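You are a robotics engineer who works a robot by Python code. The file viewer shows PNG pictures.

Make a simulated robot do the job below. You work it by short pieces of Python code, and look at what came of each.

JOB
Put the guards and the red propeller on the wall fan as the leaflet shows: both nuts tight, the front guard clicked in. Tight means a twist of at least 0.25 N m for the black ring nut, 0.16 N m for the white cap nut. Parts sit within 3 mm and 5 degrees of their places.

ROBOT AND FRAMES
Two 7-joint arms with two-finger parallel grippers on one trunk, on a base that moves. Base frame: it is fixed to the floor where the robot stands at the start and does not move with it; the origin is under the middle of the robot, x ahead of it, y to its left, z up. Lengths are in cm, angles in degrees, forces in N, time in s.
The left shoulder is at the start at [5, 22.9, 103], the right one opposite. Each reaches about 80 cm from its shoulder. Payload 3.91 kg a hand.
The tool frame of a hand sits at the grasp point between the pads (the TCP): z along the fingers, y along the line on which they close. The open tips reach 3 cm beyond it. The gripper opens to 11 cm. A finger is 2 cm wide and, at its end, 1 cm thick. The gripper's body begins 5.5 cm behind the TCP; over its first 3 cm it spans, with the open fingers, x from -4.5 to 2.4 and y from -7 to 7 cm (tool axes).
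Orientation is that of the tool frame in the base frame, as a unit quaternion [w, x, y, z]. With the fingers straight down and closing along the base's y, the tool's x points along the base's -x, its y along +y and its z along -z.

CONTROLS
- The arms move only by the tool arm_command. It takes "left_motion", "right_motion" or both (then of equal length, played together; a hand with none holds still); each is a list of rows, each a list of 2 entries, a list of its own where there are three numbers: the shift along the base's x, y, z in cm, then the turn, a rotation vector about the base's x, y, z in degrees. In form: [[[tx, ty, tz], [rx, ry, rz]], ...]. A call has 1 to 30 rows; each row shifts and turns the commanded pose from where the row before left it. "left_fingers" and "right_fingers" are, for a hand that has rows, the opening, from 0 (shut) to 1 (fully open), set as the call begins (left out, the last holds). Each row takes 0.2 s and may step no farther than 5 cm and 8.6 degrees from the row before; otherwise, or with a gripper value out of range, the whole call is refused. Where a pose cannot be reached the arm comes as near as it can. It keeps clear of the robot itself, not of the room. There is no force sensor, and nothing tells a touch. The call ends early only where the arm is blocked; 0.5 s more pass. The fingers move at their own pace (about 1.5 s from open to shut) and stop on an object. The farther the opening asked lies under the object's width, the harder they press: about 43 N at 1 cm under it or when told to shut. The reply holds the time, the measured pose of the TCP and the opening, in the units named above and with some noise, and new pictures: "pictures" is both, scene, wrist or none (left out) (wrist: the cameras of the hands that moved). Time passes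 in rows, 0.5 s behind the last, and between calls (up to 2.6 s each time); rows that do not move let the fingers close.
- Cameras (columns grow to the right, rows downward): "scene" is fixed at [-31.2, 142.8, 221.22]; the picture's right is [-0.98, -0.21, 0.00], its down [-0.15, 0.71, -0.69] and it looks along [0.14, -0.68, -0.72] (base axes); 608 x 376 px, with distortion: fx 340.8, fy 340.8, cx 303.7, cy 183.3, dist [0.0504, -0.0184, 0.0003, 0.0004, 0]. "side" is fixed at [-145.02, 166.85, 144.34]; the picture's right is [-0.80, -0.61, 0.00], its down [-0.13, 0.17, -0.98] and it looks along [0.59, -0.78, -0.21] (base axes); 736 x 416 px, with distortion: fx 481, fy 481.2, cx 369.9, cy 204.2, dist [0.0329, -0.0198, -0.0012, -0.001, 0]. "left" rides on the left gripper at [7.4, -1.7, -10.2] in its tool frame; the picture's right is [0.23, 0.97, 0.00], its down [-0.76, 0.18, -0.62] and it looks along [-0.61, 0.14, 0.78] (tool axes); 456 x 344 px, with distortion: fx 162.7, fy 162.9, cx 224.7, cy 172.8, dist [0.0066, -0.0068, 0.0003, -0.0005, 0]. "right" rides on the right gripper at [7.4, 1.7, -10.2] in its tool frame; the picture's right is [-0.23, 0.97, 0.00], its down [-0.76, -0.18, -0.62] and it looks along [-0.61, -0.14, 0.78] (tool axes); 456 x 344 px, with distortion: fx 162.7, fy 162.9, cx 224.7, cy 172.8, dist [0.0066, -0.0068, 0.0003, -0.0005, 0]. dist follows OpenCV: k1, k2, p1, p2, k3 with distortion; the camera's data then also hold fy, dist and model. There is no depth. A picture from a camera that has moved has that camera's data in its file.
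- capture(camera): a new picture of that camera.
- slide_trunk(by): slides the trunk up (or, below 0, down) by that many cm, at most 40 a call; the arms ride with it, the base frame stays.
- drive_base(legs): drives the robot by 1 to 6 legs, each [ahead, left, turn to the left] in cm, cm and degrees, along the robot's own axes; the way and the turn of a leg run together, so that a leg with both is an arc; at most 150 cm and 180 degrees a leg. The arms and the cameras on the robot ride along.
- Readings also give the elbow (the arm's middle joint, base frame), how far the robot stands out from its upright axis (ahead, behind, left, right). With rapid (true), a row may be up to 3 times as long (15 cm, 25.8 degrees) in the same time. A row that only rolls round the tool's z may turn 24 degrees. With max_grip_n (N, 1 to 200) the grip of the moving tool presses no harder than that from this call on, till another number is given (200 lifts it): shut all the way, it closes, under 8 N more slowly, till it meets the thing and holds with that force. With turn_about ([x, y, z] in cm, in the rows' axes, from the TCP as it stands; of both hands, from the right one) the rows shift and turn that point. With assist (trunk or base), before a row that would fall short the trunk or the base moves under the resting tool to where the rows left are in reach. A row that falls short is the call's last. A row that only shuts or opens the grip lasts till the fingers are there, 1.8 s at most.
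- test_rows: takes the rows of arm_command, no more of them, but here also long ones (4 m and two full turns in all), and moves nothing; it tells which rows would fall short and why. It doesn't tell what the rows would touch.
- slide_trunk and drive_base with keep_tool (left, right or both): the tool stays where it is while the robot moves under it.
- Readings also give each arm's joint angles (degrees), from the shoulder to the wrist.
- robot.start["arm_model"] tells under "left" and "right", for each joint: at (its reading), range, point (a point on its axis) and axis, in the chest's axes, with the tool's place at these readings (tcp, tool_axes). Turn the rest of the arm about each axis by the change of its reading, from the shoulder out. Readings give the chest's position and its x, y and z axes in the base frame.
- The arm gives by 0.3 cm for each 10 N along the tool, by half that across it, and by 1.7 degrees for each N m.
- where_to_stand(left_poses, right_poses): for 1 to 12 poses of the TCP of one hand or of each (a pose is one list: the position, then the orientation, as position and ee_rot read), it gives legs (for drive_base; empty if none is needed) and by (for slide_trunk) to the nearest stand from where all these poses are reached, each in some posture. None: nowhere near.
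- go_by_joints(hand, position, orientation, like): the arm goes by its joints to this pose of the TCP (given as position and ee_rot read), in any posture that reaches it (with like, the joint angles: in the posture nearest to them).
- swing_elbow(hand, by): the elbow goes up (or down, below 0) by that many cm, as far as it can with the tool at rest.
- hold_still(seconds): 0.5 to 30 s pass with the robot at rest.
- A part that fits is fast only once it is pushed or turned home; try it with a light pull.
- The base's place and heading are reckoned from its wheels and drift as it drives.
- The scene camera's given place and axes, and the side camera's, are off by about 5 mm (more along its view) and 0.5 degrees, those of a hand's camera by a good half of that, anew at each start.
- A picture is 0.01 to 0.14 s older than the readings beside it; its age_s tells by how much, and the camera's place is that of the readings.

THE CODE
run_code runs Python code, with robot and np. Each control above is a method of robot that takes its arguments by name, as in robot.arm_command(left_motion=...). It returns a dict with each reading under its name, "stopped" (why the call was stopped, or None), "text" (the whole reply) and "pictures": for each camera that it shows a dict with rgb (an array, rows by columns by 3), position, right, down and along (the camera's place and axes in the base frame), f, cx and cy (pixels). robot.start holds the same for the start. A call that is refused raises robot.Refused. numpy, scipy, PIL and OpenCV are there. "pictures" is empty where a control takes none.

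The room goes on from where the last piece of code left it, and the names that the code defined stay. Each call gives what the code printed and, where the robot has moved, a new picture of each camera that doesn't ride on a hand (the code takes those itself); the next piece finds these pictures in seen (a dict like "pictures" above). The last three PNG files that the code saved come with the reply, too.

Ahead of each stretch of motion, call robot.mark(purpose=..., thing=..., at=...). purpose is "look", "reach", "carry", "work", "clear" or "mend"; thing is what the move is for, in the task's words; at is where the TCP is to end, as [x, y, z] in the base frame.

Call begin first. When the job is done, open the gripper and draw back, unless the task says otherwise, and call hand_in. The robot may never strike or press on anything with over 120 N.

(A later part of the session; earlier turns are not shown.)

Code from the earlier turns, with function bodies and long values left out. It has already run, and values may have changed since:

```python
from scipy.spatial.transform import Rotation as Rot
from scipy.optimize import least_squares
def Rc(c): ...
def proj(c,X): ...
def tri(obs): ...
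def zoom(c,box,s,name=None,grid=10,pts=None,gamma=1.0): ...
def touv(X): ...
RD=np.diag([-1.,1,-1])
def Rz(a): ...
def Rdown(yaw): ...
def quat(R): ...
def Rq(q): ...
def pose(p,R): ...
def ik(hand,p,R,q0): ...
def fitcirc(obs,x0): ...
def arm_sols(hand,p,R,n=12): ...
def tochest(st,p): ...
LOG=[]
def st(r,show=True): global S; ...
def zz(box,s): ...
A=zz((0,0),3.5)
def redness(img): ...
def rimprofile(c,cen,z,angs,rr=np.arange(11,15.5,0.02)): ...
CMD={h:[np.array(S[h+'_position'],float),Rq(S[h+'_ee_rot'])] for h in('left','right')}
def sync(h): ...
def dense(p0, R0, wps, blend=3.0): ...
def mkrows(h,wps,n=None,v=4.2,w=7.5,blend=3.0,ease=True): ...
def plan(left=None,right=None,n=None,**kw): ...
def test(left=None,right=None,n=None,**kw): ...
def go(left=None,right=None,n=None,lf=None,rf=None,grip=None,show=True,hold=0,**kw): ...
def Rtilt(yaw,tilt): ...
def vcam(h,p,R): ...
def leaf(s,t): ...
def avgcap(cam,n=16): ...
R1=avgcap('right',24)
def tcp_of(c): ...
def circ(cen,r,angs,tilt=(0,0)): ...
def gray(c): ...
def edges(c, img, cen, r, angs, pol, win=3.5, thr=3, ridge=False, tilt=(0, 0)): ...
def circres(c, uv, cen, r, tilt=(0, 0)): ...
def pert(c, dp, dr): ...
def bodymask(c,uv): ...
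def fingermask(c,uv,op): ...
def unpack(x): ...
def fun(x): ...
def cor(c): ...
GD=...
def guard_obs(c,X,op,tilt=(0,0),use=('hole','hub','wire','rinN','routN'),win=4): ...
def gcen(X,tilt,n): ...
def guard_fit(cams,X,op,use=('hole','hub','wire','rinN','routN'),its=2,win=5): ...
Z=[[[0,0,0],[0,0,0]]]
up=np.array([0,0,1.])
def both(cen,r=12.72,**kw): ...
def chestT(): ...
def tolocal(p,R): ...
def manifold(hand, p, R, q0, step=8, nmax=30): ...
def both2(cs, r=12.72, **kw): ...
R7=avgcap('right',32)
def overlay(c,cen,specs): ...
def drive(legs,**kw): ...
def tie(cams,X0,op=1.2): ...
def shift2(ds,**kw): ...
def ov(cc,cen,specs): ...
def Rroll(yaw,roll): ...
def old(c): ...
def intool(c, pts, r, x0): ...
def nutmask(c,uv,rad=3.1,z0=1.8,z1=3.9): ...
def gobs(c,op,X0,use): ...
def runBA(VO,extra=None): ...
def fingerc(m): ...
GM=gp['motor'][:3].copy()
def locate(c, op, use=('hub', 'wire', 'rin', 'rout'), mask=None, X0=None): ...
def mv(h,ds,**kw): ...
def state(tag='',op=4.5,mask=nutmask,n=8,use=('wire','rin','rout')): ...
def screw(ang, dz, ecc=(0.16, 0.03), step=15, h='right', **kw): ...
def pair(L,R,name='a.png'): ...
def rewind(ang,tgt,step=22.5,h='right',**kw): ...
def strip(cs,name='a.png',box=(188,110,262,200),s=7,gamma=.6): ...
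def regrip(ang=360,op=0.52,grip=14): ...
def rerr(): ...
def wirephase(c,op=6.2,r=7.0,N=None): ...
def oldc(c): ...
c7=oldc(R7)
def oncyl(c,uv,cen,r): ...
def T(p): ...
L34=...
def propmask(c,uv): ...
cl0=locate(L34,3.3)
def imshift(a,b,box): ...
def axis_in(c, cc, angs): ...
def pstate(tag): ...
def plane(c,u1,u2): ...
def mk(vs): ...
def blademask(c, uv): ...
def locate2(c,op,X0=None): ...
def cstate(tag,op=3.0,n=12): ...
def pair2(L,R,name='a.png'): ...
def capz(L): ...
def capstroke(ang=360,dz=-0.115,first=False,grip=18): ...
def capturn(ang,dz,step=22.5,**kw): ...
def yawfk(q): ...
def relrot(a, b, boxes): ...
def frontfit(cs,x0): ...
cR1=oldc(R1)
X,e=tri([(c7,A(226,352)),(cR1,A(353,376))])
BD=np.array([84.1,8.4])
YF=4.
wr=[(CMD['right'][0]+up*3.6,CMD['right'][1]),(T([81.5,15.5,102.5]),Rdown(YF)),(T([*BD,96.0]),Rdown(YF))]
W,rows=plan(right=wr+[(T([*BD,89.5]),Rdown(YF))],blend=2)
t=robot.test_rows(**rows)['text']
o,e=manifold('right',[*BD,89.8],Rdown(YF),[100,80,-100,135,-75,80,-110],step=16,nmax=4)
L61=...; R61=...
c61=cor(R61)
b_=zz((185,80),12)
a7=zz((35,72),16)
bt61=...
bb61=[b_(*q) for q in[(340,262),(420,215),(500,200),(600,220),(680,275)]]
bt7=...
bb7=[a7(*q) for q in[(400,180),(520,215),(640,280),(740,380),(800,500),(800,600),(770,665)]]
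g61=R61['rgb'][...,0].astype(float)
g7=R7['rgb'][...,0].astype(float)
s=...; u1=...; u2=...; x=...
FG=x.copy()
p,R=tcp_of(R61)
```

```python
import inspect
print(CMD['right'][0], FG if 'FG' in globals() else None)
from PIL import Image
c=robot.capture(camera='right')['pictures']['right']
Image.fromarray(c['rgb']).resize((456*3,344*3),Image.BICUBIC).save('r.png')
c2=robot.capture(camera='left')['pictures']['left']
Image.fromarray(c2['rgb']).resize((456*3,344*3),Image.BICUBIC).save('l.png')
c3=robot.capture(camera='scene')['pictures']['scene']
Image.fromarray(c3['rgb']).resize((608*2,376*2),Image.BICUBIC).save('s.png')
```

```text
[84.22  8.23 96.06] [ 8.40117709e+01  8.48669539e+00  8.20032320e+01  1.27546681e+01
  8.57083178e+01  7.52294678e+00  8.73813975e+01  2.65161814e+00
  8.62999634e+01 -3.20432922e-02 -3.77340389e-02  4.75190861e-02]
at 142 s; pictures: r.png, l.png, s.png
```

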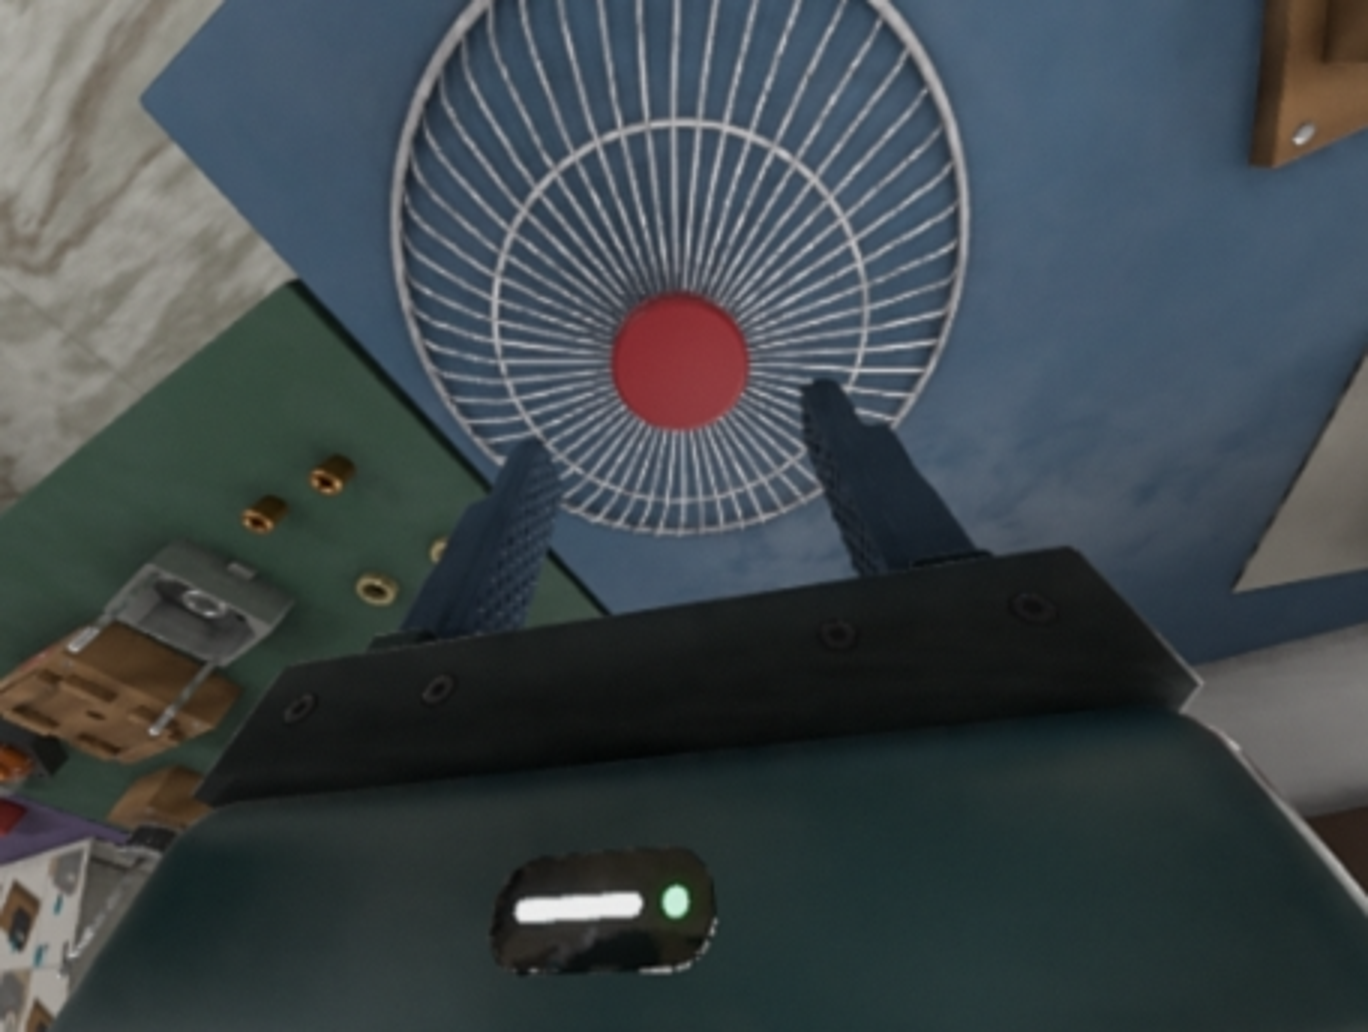

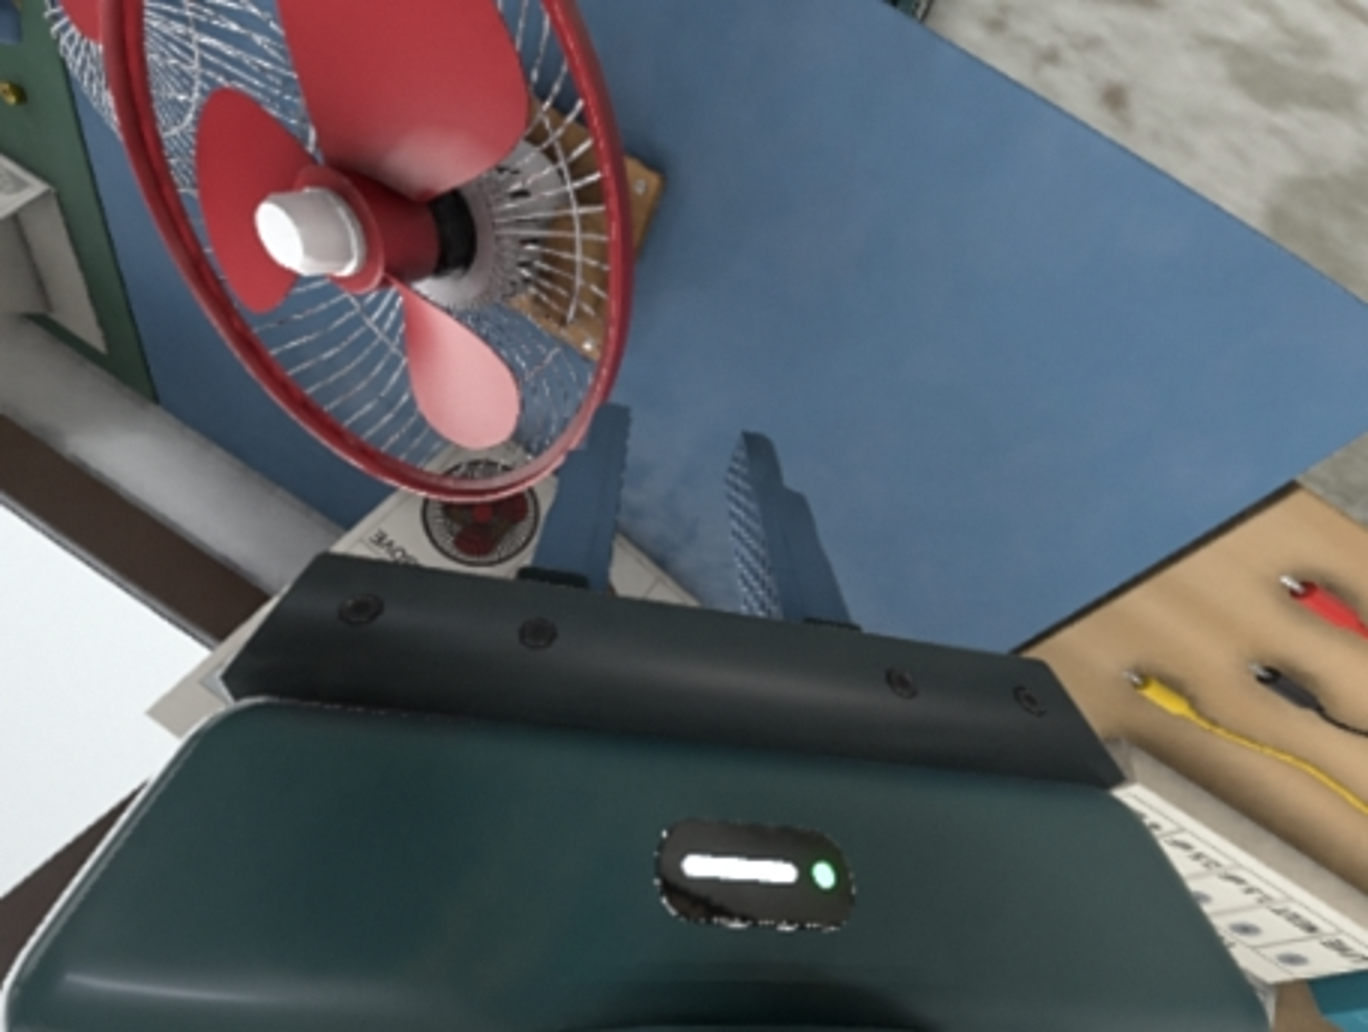

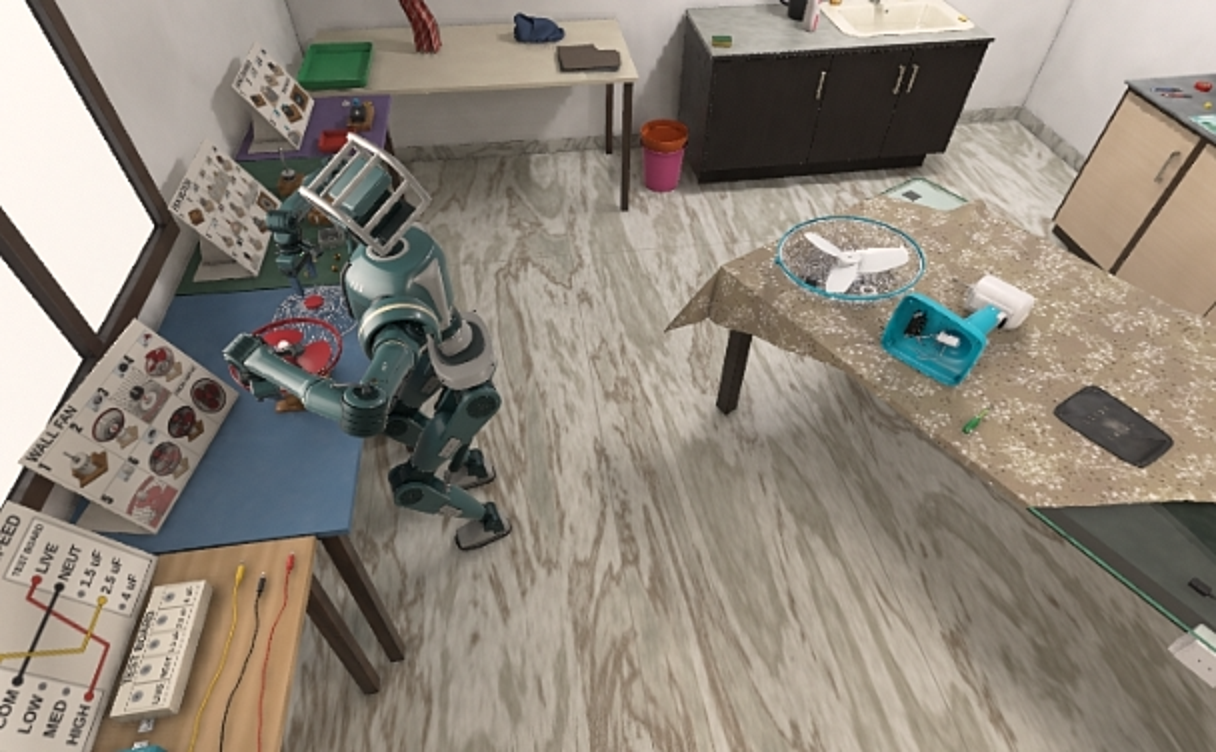

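```python
robot.mark(purpose='reach',thing='front guard',at=[84.0,8.5,89.6])
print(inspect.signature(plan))
mv('right',[(0.0,0.19,-4.0),(0.0,0.19,-6.4)],v=1.6)
R62=avgcap('right',12)
zoom(R62,(160,90,310,220),8,'r.png')
cc=cor(R62); print(tcp_of(R62)[0])
```

```text
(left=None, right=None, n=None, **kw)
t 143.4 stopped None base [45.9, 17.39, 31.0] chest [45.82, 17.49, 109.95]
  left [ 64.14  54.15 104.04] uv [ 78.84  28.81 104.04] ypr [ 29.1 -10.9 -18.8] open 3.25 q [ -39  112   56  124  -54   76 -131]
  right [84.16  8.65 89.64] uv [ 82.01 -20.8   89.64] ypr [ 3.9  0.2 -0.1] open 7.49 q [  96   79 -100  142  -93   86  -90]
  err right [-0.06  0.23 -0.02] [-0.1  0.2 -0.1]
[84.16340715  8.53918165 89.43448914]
at 143 s; pictures: scene, side, r.png
```

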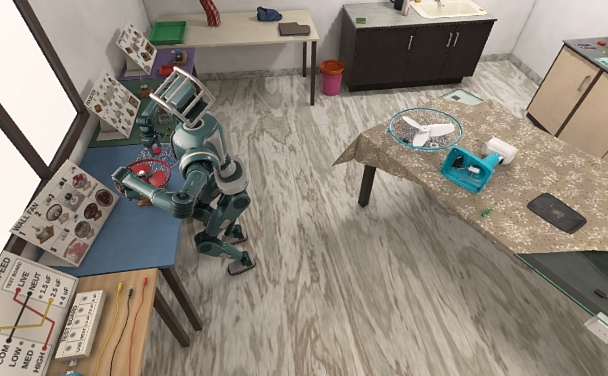

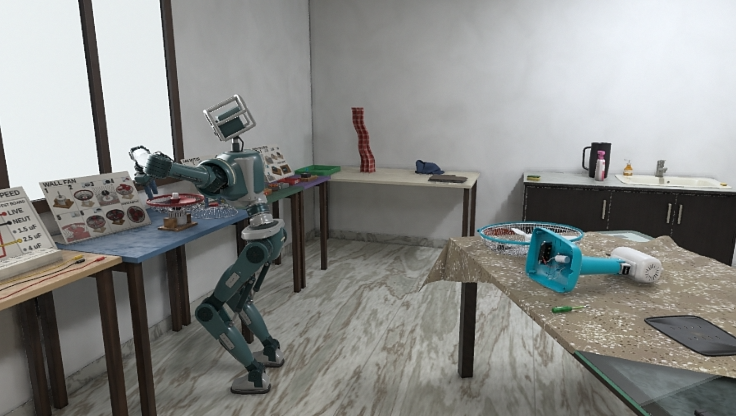

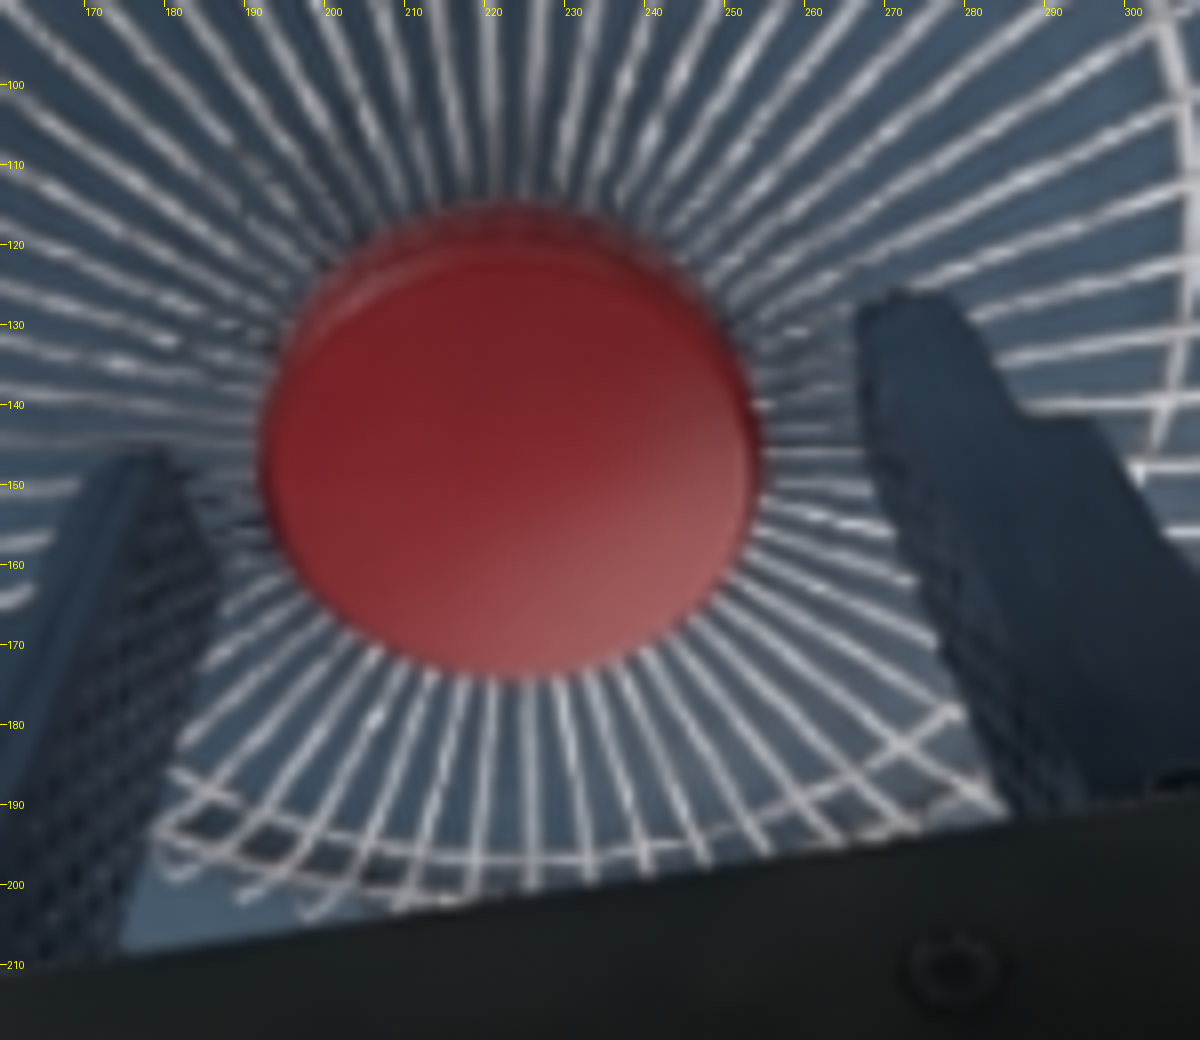

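```python
cc=cor(R62)
p,R=tcp_of(R62)
tips=[p+R@np.array([x,y,3]) for x in(-1,1) for y in(-3.745,3.745,-4.745,4.745)]
zoom(R62,(60,0,400,230),4,'r.png',pts=ov(cc,FG[:2],[(FG[3],FG[2]),(FG[5],FG[4]),(FG[7],FG[6]),(FG[7],FG[8])])+[proj(cc,np.array(tips))])
```

```text
at 143 s; pictures: r.png
```

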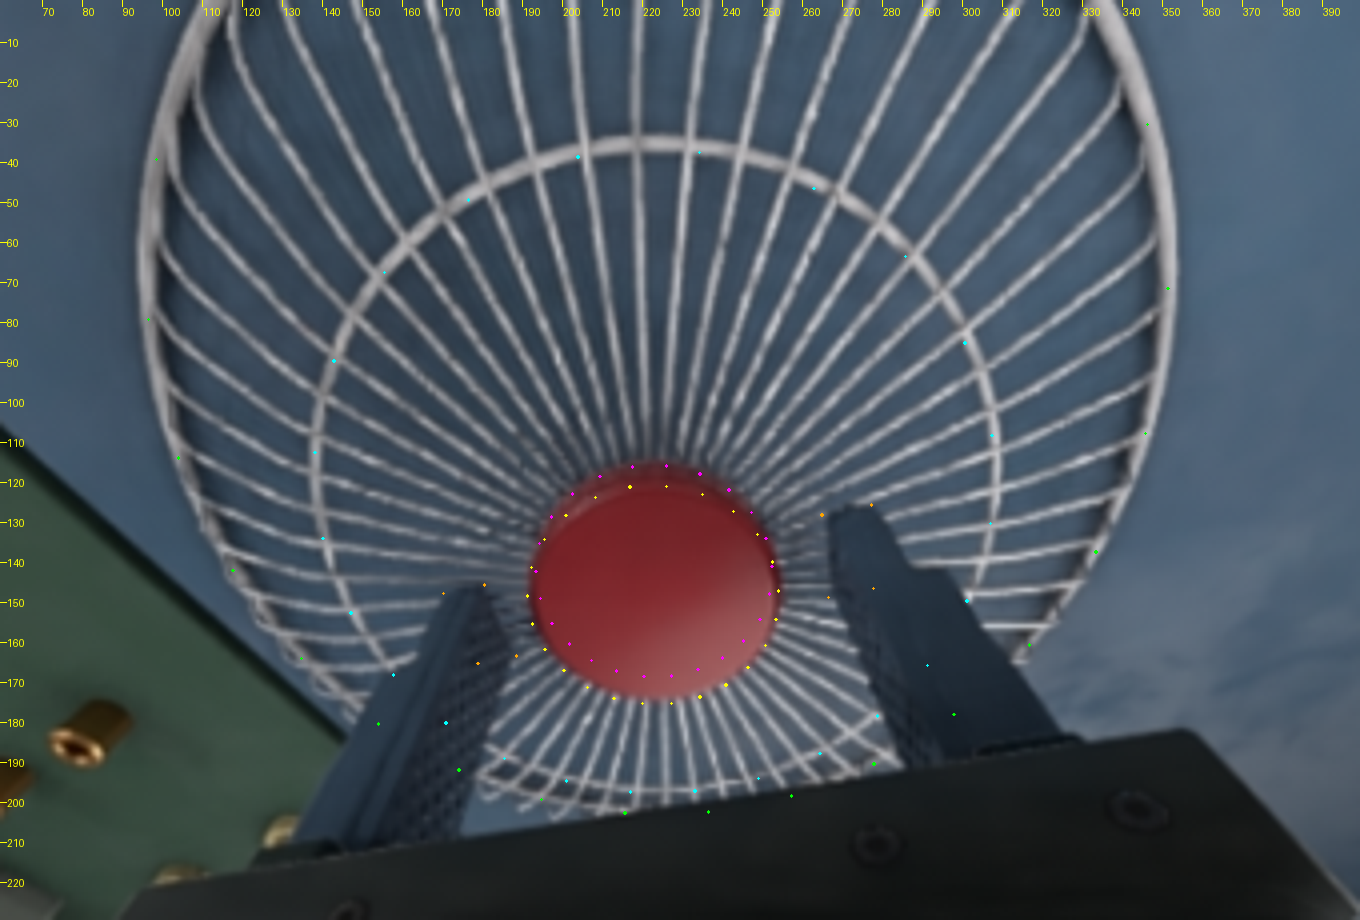

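```python
def bodymask(uv): return uv[:,1] < 211-(uv[:,0]-160)*(23/150.)-3
def fgobs(c,x,op,win=3):
    cc=cor(c) if 'shift' not in c else c
    g=c['rgb'].astype(float).mean(2); red=c['rgb'][...,0].astype(float)-c['rgb'][...,1:].astype(float).mean(2)
    o=[]
    for name,r,z in(('out',FG[3],FG[2]),('in',FG[5],FG[4])):
        cen=fgcen(x,z)
        uv=edges(cc,g,cen,r,np.arange(0,360,2),1,win=win,thr=2,ridge=True,tilt=x[3:5])
        if len(uv): uv=uv[fingermask(c,uv,op)&bodymask(uv)]
        o.append((name,r,z,uv))
    return cc,o
def fgcen(x,z): # x: badge-top centre xyz, tilt
    dz=z-FG[6]; return np.array([x[0]-x[3]*dz,x[1]-x[4]*dz,x[2]+dz])
def fgfit(c,x0,op,tilt=True,verbose=True):
    x=np.array(x0,float)
    for it in range(3):
        cc,o=fgobs(c,x,op,4 if it==0 else 2.2)
        f=lambda x:np.concatenate([circres(cc,uv,fgcen(x,z),r,x[3:5]) for n,r,z,uv in o]+[np.array(x[3:5])*(3 if tilt else 3000)])
        s=least_squares(f,x,loss='soft_l1',f_scale=.3); x=s.x
    p,R=tcp_of(c)
    if verbose: print('badge top',x[:3].round(2),'tilt deg',np.degrees(x[3:5]).round(2),'n',[len(q[3]) for q in o],'res',np.median(abs(s.fun)).round(2),'in tool',(R.T@(x[:3]-p)).round(2))
    return x,o
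x62,o=fgfit(R62,[FG[0],FG[1],FG[6],0,0],7.49,tilt=False)
x62t,o=fgfit(R62,[FG[0],FG[1],FG[6],0,0],7.49,tilt=True)
x61,o=fgfit(R61,[FG[0],FG[1],FG[6],0,0],7.49,tilt=False)
x61t,o=fgfit(R61,[FG[0],FG[1],FG[6],0,0],7.49,tilt=True)
```

```text
badge top [83.92  8.54 87.38] tilt deg [-0.01 -0.  ] n [79, 138] res 0.19 in tool [0.23 0.01 2.06]
badge top [83.98  8.56 87.39] tilt deg [-0.62 -0.14] n [79, 137] res 0.11 in tool [0.18 0.03 2.05]
badge top [84.    8.49 87.37] tilt deg [-0. -0.] n [115, 151] res 0.1 in tool [-0.03  0.19  8.64]
badge top [84.02  8.51 87.39] tilt deg [-0.29 -0.2 ] n [115, 152] res 0.1 in tool [-0.05  0.21  8.63]
at 143 s; pictures: none, as the robot has not moved
```

```python
st(robot.arm_command(right_motion=Z*4,right_fingers=0,max_grip_n=40))
R63=avgcap('right',12)
x63,o=fgfit(R63,x62t,S['right_opening'],tilt=True)
zoom(R63,(160,90,310,220),8,'r.png')
```

```text
t 144.8 stopped None base [45.9, 17.39, 31.0] chest [45.82, 17.49, 109.95]
  left [ 64.14  54.15 104.04] uv [ 78.84  28.81 104.04] ypr [ 29.1 -10.9 -18.8] open 3.25 q [ -39  112   56  124  -54   76 -131]
  right [84.17  8.66 89.68] uv [ 82.02 -20.79  89.68] ypr [ 3.8  0.1 -0. ] open 5.26 q [  96   79 -100  142  -93   86  -90]
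badge top [83.98  8.58 87.41] tilt deg [-0.66 -0.14] n [84, 137] res 0.19 in tool [0.19 0.04 2.07]
at 145 s; pictures: scene, side, r.png
```

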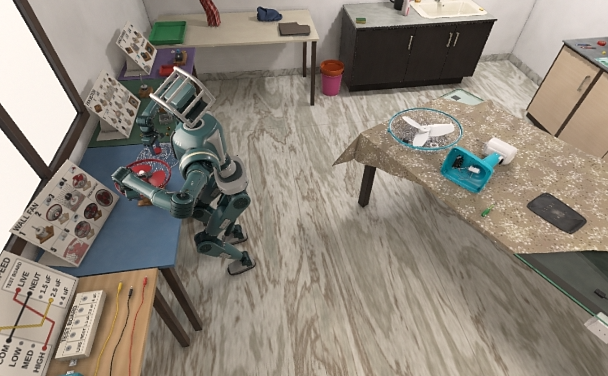

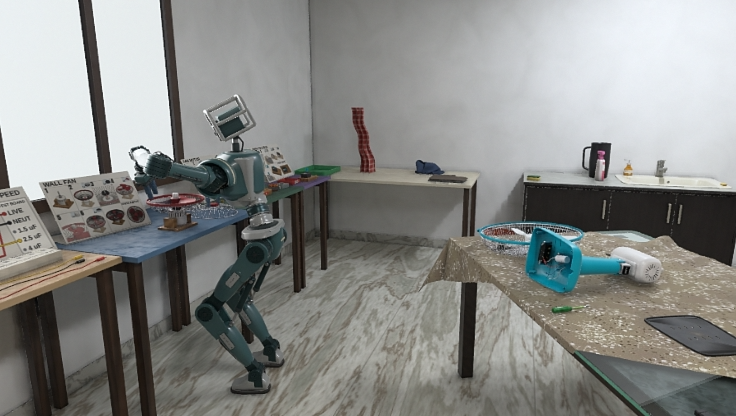

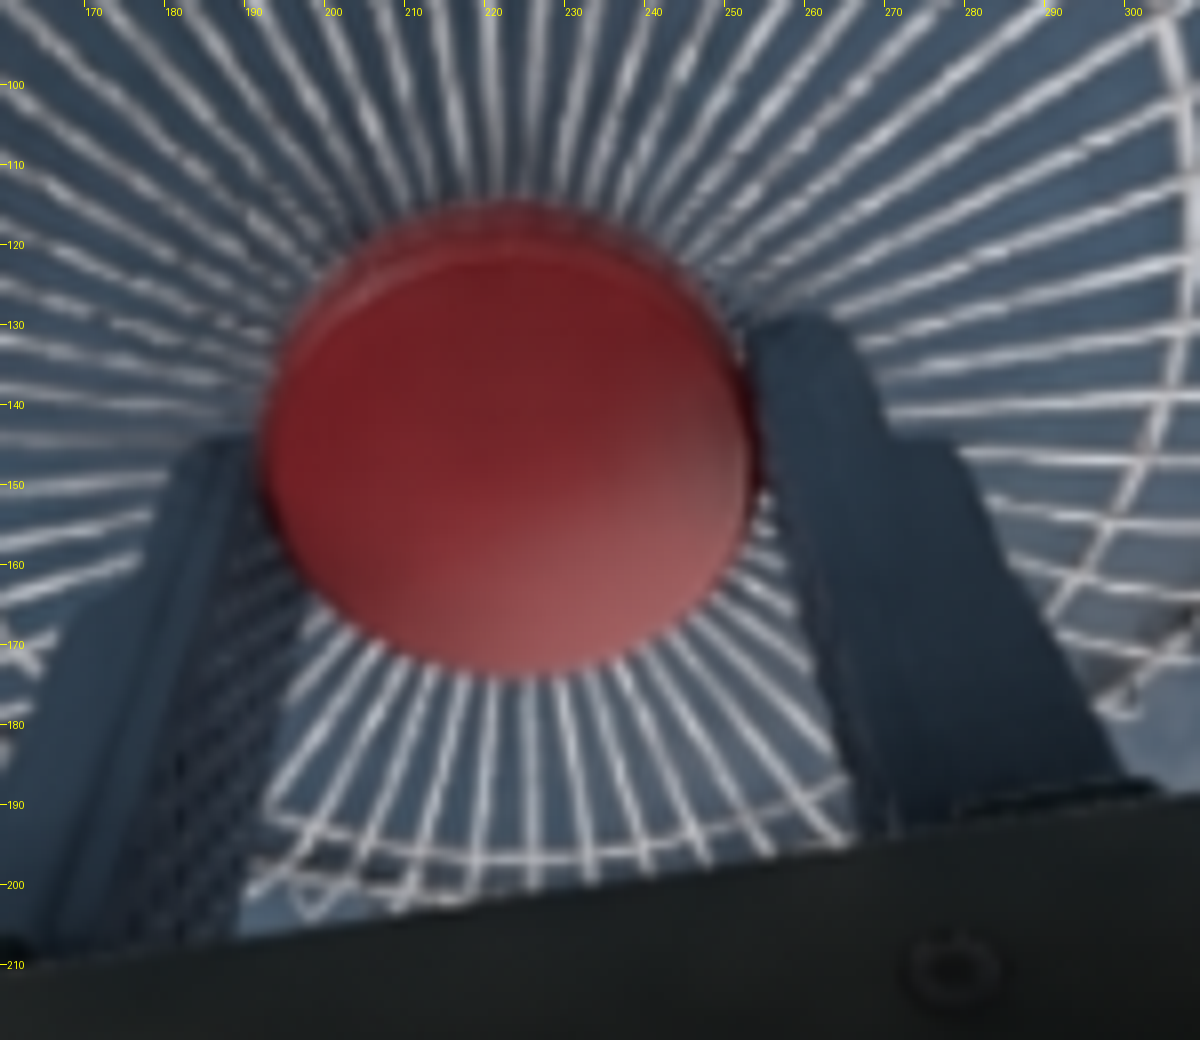

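```python
p0=CMD['right'][0].copy()
for yw in (4,20,35,50):
    Rf=Rdown(yw)
    inh=np.array([0.19,0.04,2.07])
    tgt=np.array([GM[0],GM[1],0])-Rf@np.array([inh[0],inh[1],0])
    W=[(p0+[0,0.5,12],Rdown(4)),(p0+[-1,3,19.2],Rdown(4+(yw-4)*.1)),(T(np.array([tgt[0],tgt[1],108.9])),Rf),(T(np.array([tgt[0],tgt[1],101.5])),Rf)]
    print(yw); test(right=W)
```

```text
4
14 rows: every row is in reach
20
14 rows: every row is in reach
35
14 rows: every row is in reach
50
14 rows: every row is in reach
at 145 s; pictures: scene, side
```

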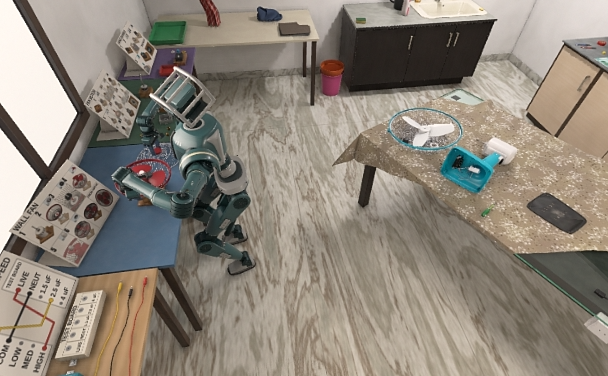

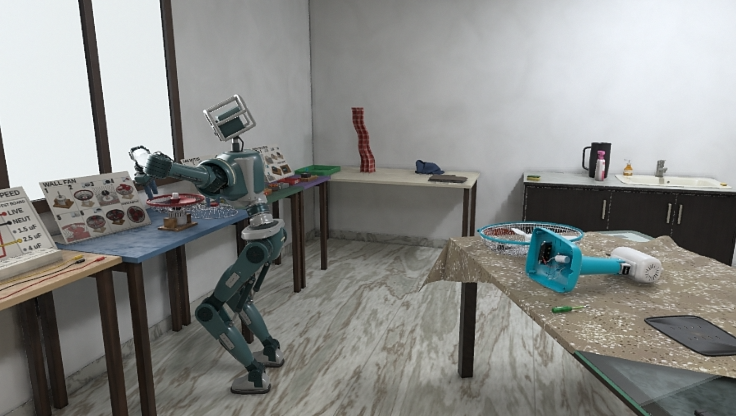

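```python
for r in LOG[-60:]:
    try:
        R=Rq(r['right_ee_rot']); print(r['time_s'],np.round(r['right_position'],1),Rot.from_matrix(R@RD.T).as_euler('zyx',degrees=True).round(0),np.round(r['right_joint angles']).astype(int),np.round(r['right_elbow']) if 'right_elbow' in r else '')
    except Exception as e: pass
print([k for k in S.keys()])
print([ (j['range']) for j in robot.start['arm_model']['right']['joints']] if 'joints' in robot.start['arm_model']['right'] else robot.start['arm_model']['right'])
```

```text
41.3 [73.2 37.2 95.1] [110.  -0.   0.] [ 105   11  -96  109  -77   82 -163] [ 89.  12. 118.]
42.1 [73.2 37.4 95.1] [110.  -0.   0.] [ 105   11  -96  109  -77   82 -163] [ 90.  12. 117.]
44.6 [73.1 37.2 94.9] [-70.   0.  -0.] [ 121    7 -112  109  -64   66   11] [ 86.  13. 125.]
46.8 [73.2 37.3 94.8] [110.   0.   0.] [ 149  -12 -136  109  -19   42  159] [ 72.  16. 135.]
47.3 [73.2 37.3 95. ] [110.  -0.   0.] [ 149  -12 -136  109  -19   42  159] [ 72.  16. 135.]
51.1 [73.2 37.2 94.7] [110.  -0.   0.] [ 104   11  -96  109  -78   83 -162] [ 90.  13. 117.]
52.3 [73.2 37.2 94.7] [110.  -0.   0.] [ 104   11  -96  109  -78   83 -162] [ 90.  13. 117.]
54.6 [73.3 37.5 94.8] [-70.   0.   0.] [ 120    7 -111  108  -64   66   12] [ 86.  13. 125.]
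55.9 [73.3 37.4 94.7] [-145.   -0.    0.] [ 131    2 -121  109  -53   56   80] [ 82.  14. 129.]
57.6 [73.2 37.1 94.6] [110.  -0.  -0.] [ 147  -12 -136  109  -23   42  162] [ 73.  16. 134.]
58.2 [73.3 37.5 94.5] [110.  -0.   0.] [ 147  -12 -136  109  -23   42  162] [ 73.  16. 134.]
61.9 [73.1 37.4 94.5] [110.   0.   0.] [ 104   11  -96  109  -78   83 -163] [ 90.  12. 117.]
63.3 [73.1 37.4 94.5] [110.  -0.   0.] [ 104   11  -96  109  -78   83 -163] [ 90.  12. 117.]
64.7 [73.1 37.3 94.6] [51.  0. -0.] [ 108   10 -100  109  -75   78 -104] [ 89.  13. 119.]
65.7 [73.2 37.4 94.5] [36. -0.  0.] [ 109   10 -101  109  -75   78  -90] [ 89.  13. 120.]
66.7 [73.1 37.2 94.6] [21. -0. -0.] [ 110   10 -102  109  -74   77  -75] [ 88.  13. 120.]
67.3 [73.  37.4 94.4] [20.  0.  0.] [ 110   10 -102  109  -74   76  -74] [ 89.  12. 120.]
70.6 [110.7  19.2  92.2] [-3.  0. -0.] [ 101   43 -107   70  -79   84 -121] [ 92.  -5. 114.]
72.0 [110.8  19.5  87.4] [ 1. -0. -0.] [  98   42 -110   69  -79   78 -125] [ 93.  -4. 112.]
72.6 [110.4  19.5  87.2] [ 1. -0. -0.] [  97   42 -110   70  -79   78 -124] [ 93.  -4. 112.]
73.9 [110.5  19.5  87.3] [ 1. -0.  0.] [  97   42 -110   70  -80   78 -124] [ 93.  -4. 112.]
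77.6 [ 73.1  37.6 105.1] [86. -0. -0.] [ 115   11  -89  103  -65   91 -143] [ 88.  11. 123.]
78.9 [ 73.1  37.8 103.8] [86. -0. -0.] [ 114   11  -90  103  -67   90 -143] [ 88.  12. 123.]
80.0 [ 73.1  37.8 102.8] [86. -0. -0.] [ 112   11  -90  104  -68   89 -142] [ 88.  12. 122.]
81.3 [73.3 37.8 99.3] [86. -0. -0.] [ 110   11  -94  106  -71   85 -141] [ 89.  12. 120.]
82.2 [73.1 37.7 98.8] [86. -0. -0.] [ 110   10  -94  106  -72   85 -141] [ 89.  12. 120.]
82.9 [73.2 37.9 98.5] [86. -0. -0.] [ 110   10  -94  106  -72   84 -141] [ 89.  12. 120.]
86.3 [106.1  35.4  90.1] [ 8. -0. -0.] [  97   17 -108   53  -75   82 -123] [ 91.   9. 113.]
87.4 [105.6  35.3  86. ] [ 8. -0. -0.] [  93   18 -109   54  -77   78 -123] [ 92.   9. 111.]
88.1 [105.9  34.9  85.5] [ 8. -0. -0.] [  93   18 -109   54  -77   77 -123] [ 92.   9. 111.]
89.9 [105.9  34.9  85.5] [ 8. -0. -0.] [  93   18 -109   54  -77   77 -123] [ 92.   9. 111.]
94.2 [ 73.1  37.5 102.9] [110.   0.  -0.] [ 111   12  -88  105  -68   90 -165] [ 89.  11. 121.]
95.5 [ 73.1  37.2 101.5] [110.  -0.  -0.] [ 110   11  -90  106  -70   89 -165] [ 89.  12. 120.]
96.3 [ 73.1  37.3 101. ] [110.  -0.  -0.] [ 109   11  -90  106  -71   89 -165] [ 89.  12. 120.]
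98.4 [ 73.1  37.3 101. ] [-10.   0.  -0.] [ 123   10 -104  106  -59   75  -52] [ 86.  11. 127.]
100.0 [ 73.2  37.3 100.9] [-110.    0.   -0.] [ 139    4 -119  106  -43   62   37] [ 80.  11. 133.]
101.9 [ 73.2  37.3 100.8] [110.  -0.   0.] [ 154   -7 -133  106  -17   51  157] [ 72.  12. 137.]
102.4 [ 73.4  37.3 100.9] [110.  -0.  -0.] [ 154   -8 -134  106  -17   52  157] [ 71.  13. 137.]
105.9 [ 73.2  37.5 100.9] [110.   0.   0.] [ 104   11  -85  106  -75   93 -163] [ 90.  12. 118.]
107.2 [ 73.2  37.5 100.9] [110.  -0.   0.] [ 104   11  -85  106  -75   93 -163] [ 90.  12. 118.]
110.8 [ 73.2  37.4 100.7] [110.   0.  -0.] [ 153   -7 -132  106  -19   52  159] [ 72.  12. 137.]
111.5 [ 73.3  37.4 100.7] [110.   0.  -0.] [ 153   -7 -133  106  -19   52  159] [ 72.  13. 137.]
114.8 [ 73.3  37.3 100.8] [110.   0.   0.] [ 103   11  -85  106  -76   94 -163] [ 90.  12. 118.]
116.2 [ 73.2  37.3 100.7] [110.   0.  -0.] [ 103   11  -85  106  -76   94 -163] [ 90.  12. 117.]
119.8 [ 73.2  37.2 100.6] [110.   0.   0.] [ 152   -5 -131  106  -22   52  162] [ 73.  12. 137.]
120.4 [ 73.3  37.3 100.4] [110.  -0.   0.] [ 152   -6 -131  107  -22   52  162] [ 73.  12. 136.]
124.0 [ 73.3  37.5 100.4] [110.   0.  -0.] [ 103   11  -85  106  -75   94 -163] [ 90.  12. 117.]
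125.3 [ 73.2  37.2 100.6] [110.   0.  -0.] [ 103   11  -85  106  -75   94 -163] [ 90.  12. 117.]
127.3 [ 73.1  37.5 100.6] [-60.   1.  -0.] [ 119   10 -100  106  -63   78    1] [ 87.  11. 125.]
129.6 [ 73.2  37.2 100.5] [110.  -0.  -0.] [ 150   -5 -130  106  -24   53  163] [ 74.  13. 136.]
130.2 [ 73.4  37.5 100.4] [110.  -0.  -0.] [ 150   -5 -130  106  -24   53  163] [ 74.  12. 136.]
133.7 [ 73.3  37.5 100.4] [110.  -0.   0.] [ 103   11  -85  106  -76   94 -163] [ 89.  13. 117.]
134.8 [ 73.2  37.5 100.4] [110.   0.   0.] [ 103   11  -85  106  -76   94 -163] [ 89.  13. 117.]
136.3 [ 73.2  37.3 100.5] [45.  0.  0.] [ 108   12  -89  106  -72   89 -100] [ 89.  12. 119.]
137.8 [ 73.2  37.3 100.6] [20.  0.  0.] [111  12 -92 106 -70  86 -75] [ 89.  12. 121.]
139.0 [ 73.2  37.3 100.6] [4. 0. 0.] [112  12 -93 106 -69  85 -60] [ 89.  12. 121.]
139.6 [ 73.4  37.2 100.2] [ 4.  0. -0.] [112  12 -94 106 -69  85 -60] [ 89.  11. 121.]
142.0 [83.9  8.4 96. ] [ 4.  0. -0.] [106  79 -94 141 -79  95 -90] [ 84. -22. 112.]
143.4 [84.2  8.6 89.6] [ 4.  0. -0.] [  96   79 -100  142  -93   86  -90] [ 84. -21. 111.]
144.8 [84.2  8.7 89.7] [ 4.  0. -0.] [  96   79 -100  142  -93   86  -90] [ 84. -21. 111.]
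['stopped', 'text', 'time_s', 'left_position', 'left_ee_rot', 'left_opening', 'left_joint angles', 'left_elbow', 'right_position', 'right_ee_rot', 'right_opening', 'right_joint angles', 'right_elbow', "right joints allow a turn about the tool's z of", 'trunk travel left (down, up)', 'robot x, y, heading', 'stands out', 'chest position', 'chest axes', 'pictures']
{'at': [135.01, 6.26, -73.22, 77.34, -46.32, 115.16, -91.69], 'range': [[-66.0, 170.0], [-23.0, 147.0], [-147.0, 147.0], [2.0, 144.0], [-164.0, 164.0], [-115.0, 115.0], [-172.0, 172.0]], 'point': [[5.0, -16.46, 0.0], [5.0, -22.9, 0.0], [11.54, -23.91, 6.54], [26.52, -24.38, 22.35], [28.21, -16.32, 27.68], [28.76, 2.13, 36.36], [28.76, 2.13, 30.86]], 'axis': [[0.0, -1.0, 0.0], [0.7072, 0.0, -0.707], [0.7028, -0.1091, 0.703], [-0.6994, -0.287, 0.6546], [0.0268, 0.9047, 0.4253], [-0.9996, 0.0296, 0.0], [0.0, 0.0001, -1.0]], 'slides': [False, False, False, False, False, False, False], 'tcp': [28.76, 2.13, 17.36], 'tool_axes': [[-1.0, 0.0001, 0.0], [0.0001, 1.0, 0.0001], [0.0, 0.0001, -1.0]]}
at 145 s; pictures: none, as the robot has not moved
```

```python
Rf=Rdown(4)
tgt=np.array([GM[0],GM[1],0])-Rf@np.array([0.19,0.04,0])
print(tgt)
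p0=CMD['right'][0].copy(); pe=T(np.array([tgt[0],tgt[1],108.9]))
d=(pe-p0)*[1,1,0]; d/=np.linalg.norm(d)
W=[(p0+[0,0,7],Rf),(p0+d*1.2+[0,0,15.2],Rf),(p0+d*4+[0,0,18.2],Rf),(p0+d*10+[0,0,19.5],Rf),(pe,Rf)]
test(right=W,v=3.0)
W_,a=plan(right=W,v=3.0); P=p0+np.cumsum([r[0] for r in a['right_motion']],0)
print(np.c_[P,np.hypot(P[:,0]-GM[0],P[:,1]-GM[1])].round(1))
```

```text
[73.40435651 37.35532553  0.        ]
17 rows: every row is in reach
[[ 84.2   8.4  91.1  31. ]
 [ 84.2   8.4  94.   31. ]
 [ 84.2   8.5  96.9  30.9]
 [ 84.1   8.8  99.8  30.5]
 [ 83.9   9.3 102.6  30.1]
 [ 83.5  10.2 105.3  29. ]
 [ 82.8  12.1 107.3  27. ]
 [ 81.9  14.6 108.4  24.4]
 [ 80.9  17.3 108.9  21.5]
 [ 79.9  20.  109.1  18.6]
 [ 78.9  22.7 109.1  15.8]
 [ 77.9  25.4 109.1  12.9]
 [ 76.9  28.1 109.1  10. ]
 [ 75.9  30.8 109.    7.1]
 [ 74.9  33.5 109.    4.2]
 [ 73.9  36.2 109.    1.3]
 [ 73.5  37.2 109.    0.4]]
at 145 s; pictures: scene, side
```

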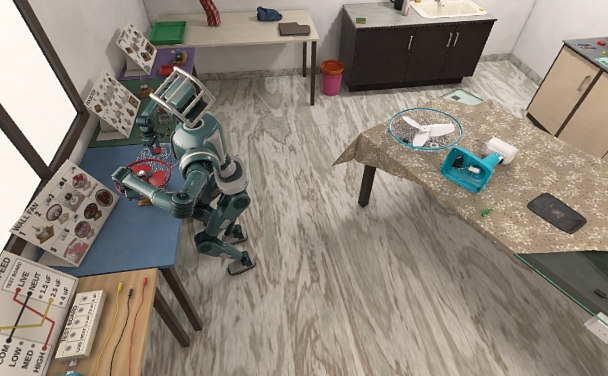

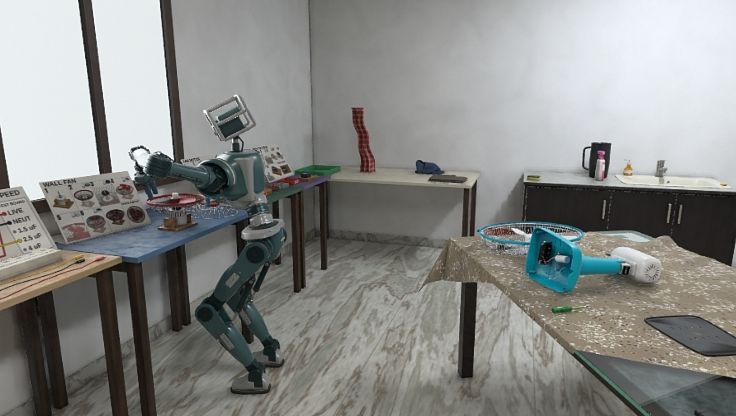

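```python
robot.mark(purpose='carry',thing='front guard',at=[73.4,37.4,103.3])
go(right=W,v=3.0)
R64=avgcap('right',12); L64=avgcap('left',12)
p,R=tcp_of(R64); b=p+R@np.array([0.19,0.04,2.07])
x64,o=fgfit(R64,[*b,0,0],5.26,tilt=True)
zoom(R64,(0,0,456,344),3,'r.png',grid=20)
zoom(L64,(0,0,456,344),3,'l.png',grid=20)
```

```text
t 148.7 stopped None base [45.9, 17.39, 31.0] chest [45.83, 17.52, 109.88]
  left [ 64.14  54.16 104.03] uv [ 78.85  28.82 104.03] ypr [ 29.1 -10.9 -18.8] open 3.25 q [ -39  112   57  123  -53   76 -131]
  right [ 73.57  37.23 108.93] uv [ 81.88   9.68 108.93] ypr [ 3.9  0.1 -0. ] open 5.26 q [120  12 -88  99 -59  93 -64]
  err right [ 0.05  0.04 -0.03] [-0.   0.1 -0.1]
badge top [ 73.57  37.19 106.72] tilt deg [-0.67 -0.01] n [82, 137] res 0.13 in tool [0.16 0.02 2.08]
at 149 s; pictures: scene, side, r.png, l.png
```

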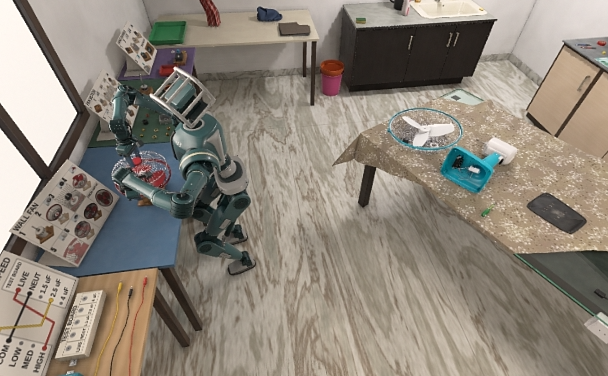

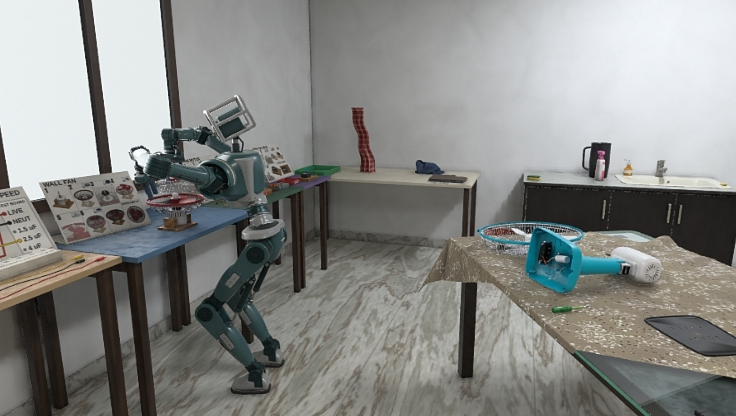

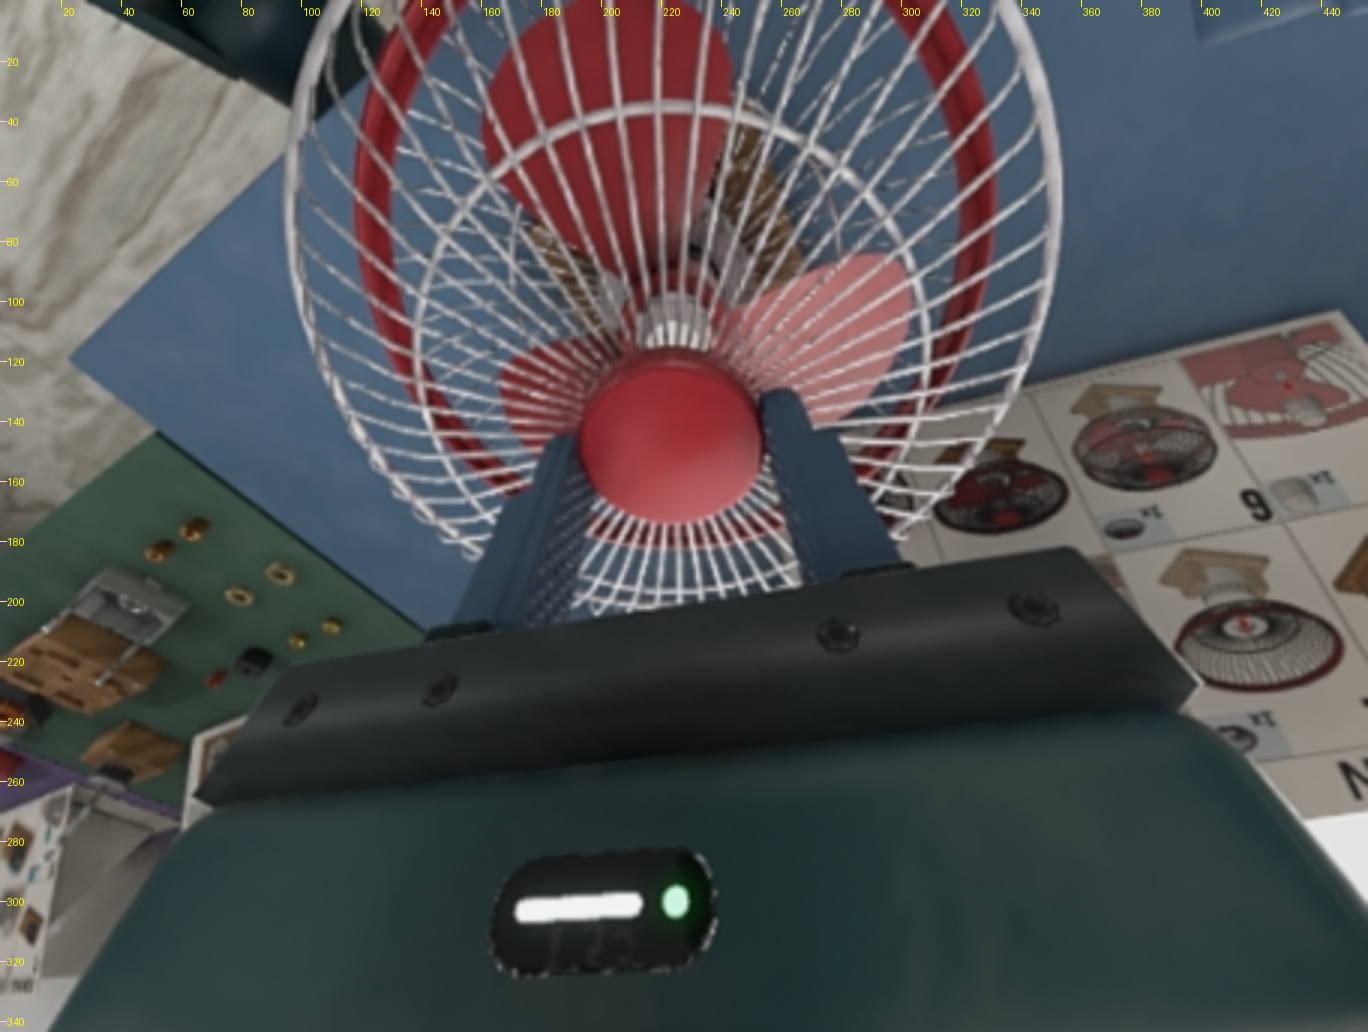

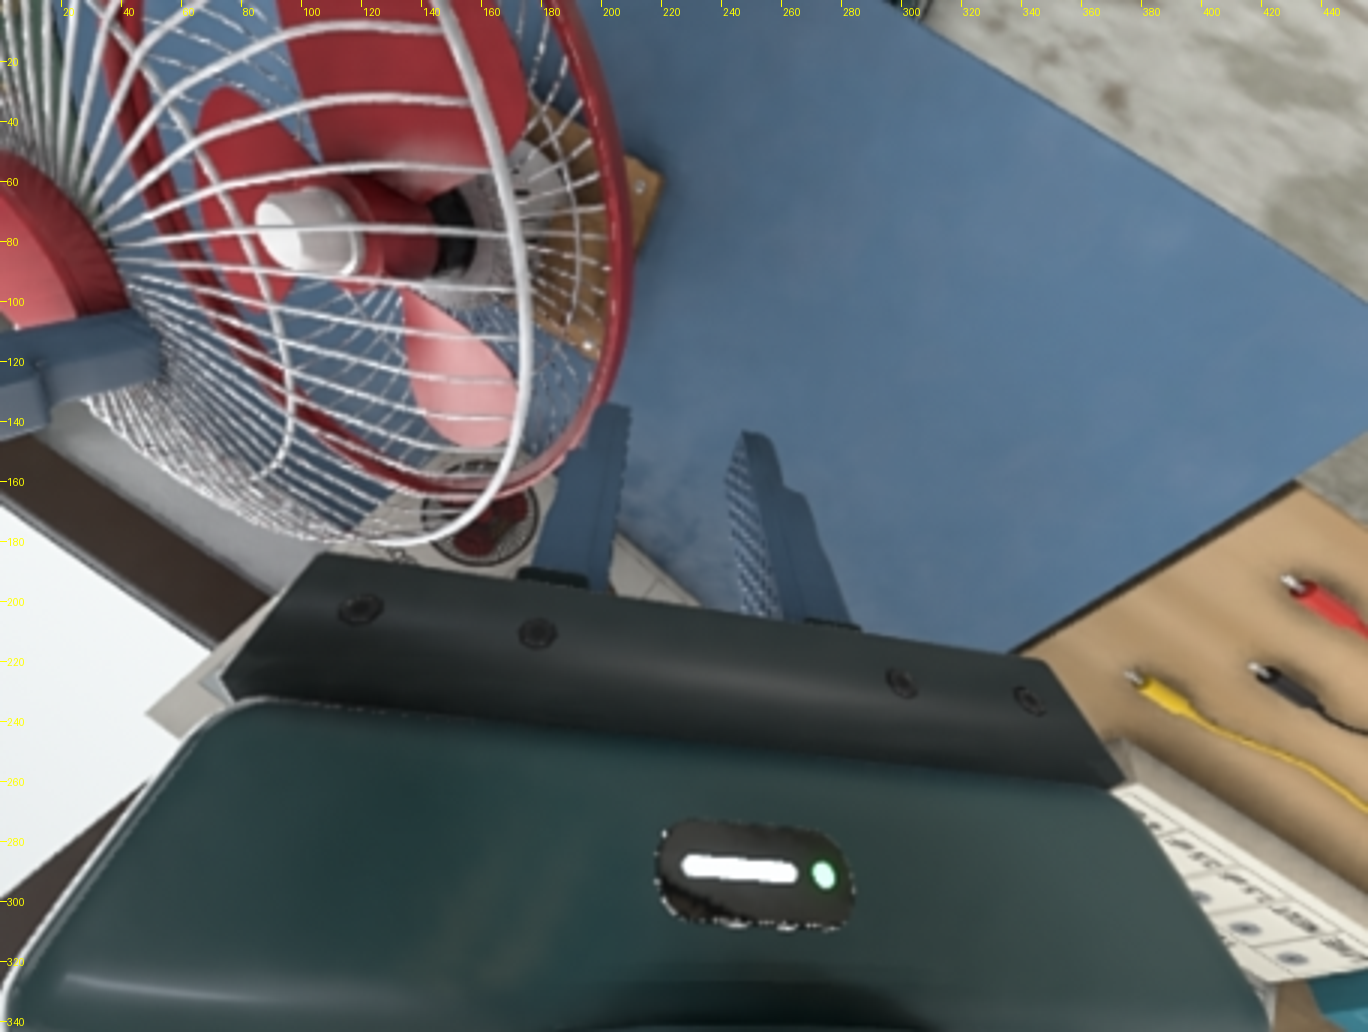

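```python
print(GD)
print(imshift(L34,L64,(178,20,225,125)), imshift(L61,L64,(178,20,225,125)))
print(cl0['position'],cl0.get('shift'))
```

```text
{'hole': (np.float64(1.44585627699774), np.float64(-0.04258507553672757)), 'hub': (np.float64(3.6762718517487136), np.float64(5.430262841208779e-06)), 'wire': (np.float64(8.514629245260315), np.float64(0.07638529684491108)), 'rin': (np.float64(12.541119718076228), np.float64(4.1114122976806655)), 'rout': (np.float64(13.255655464972735), np.float64(5.218129142834878)), 'rinN': (12.49, 4.6), 'routN': (13.32, 5.2)}
(array([ 0.03385714, -0.09549399], dtype=float32), 0.862130449442391) (array([-0.13635957, -0.14043733], dtype=float32), 0.9218457151912829)
[ 56.71227832  52.29947249 114.56024915] [-0.02875183  0.05351579  0.05947654]
at 149 s; pictures: none, as the robot has not moved
```

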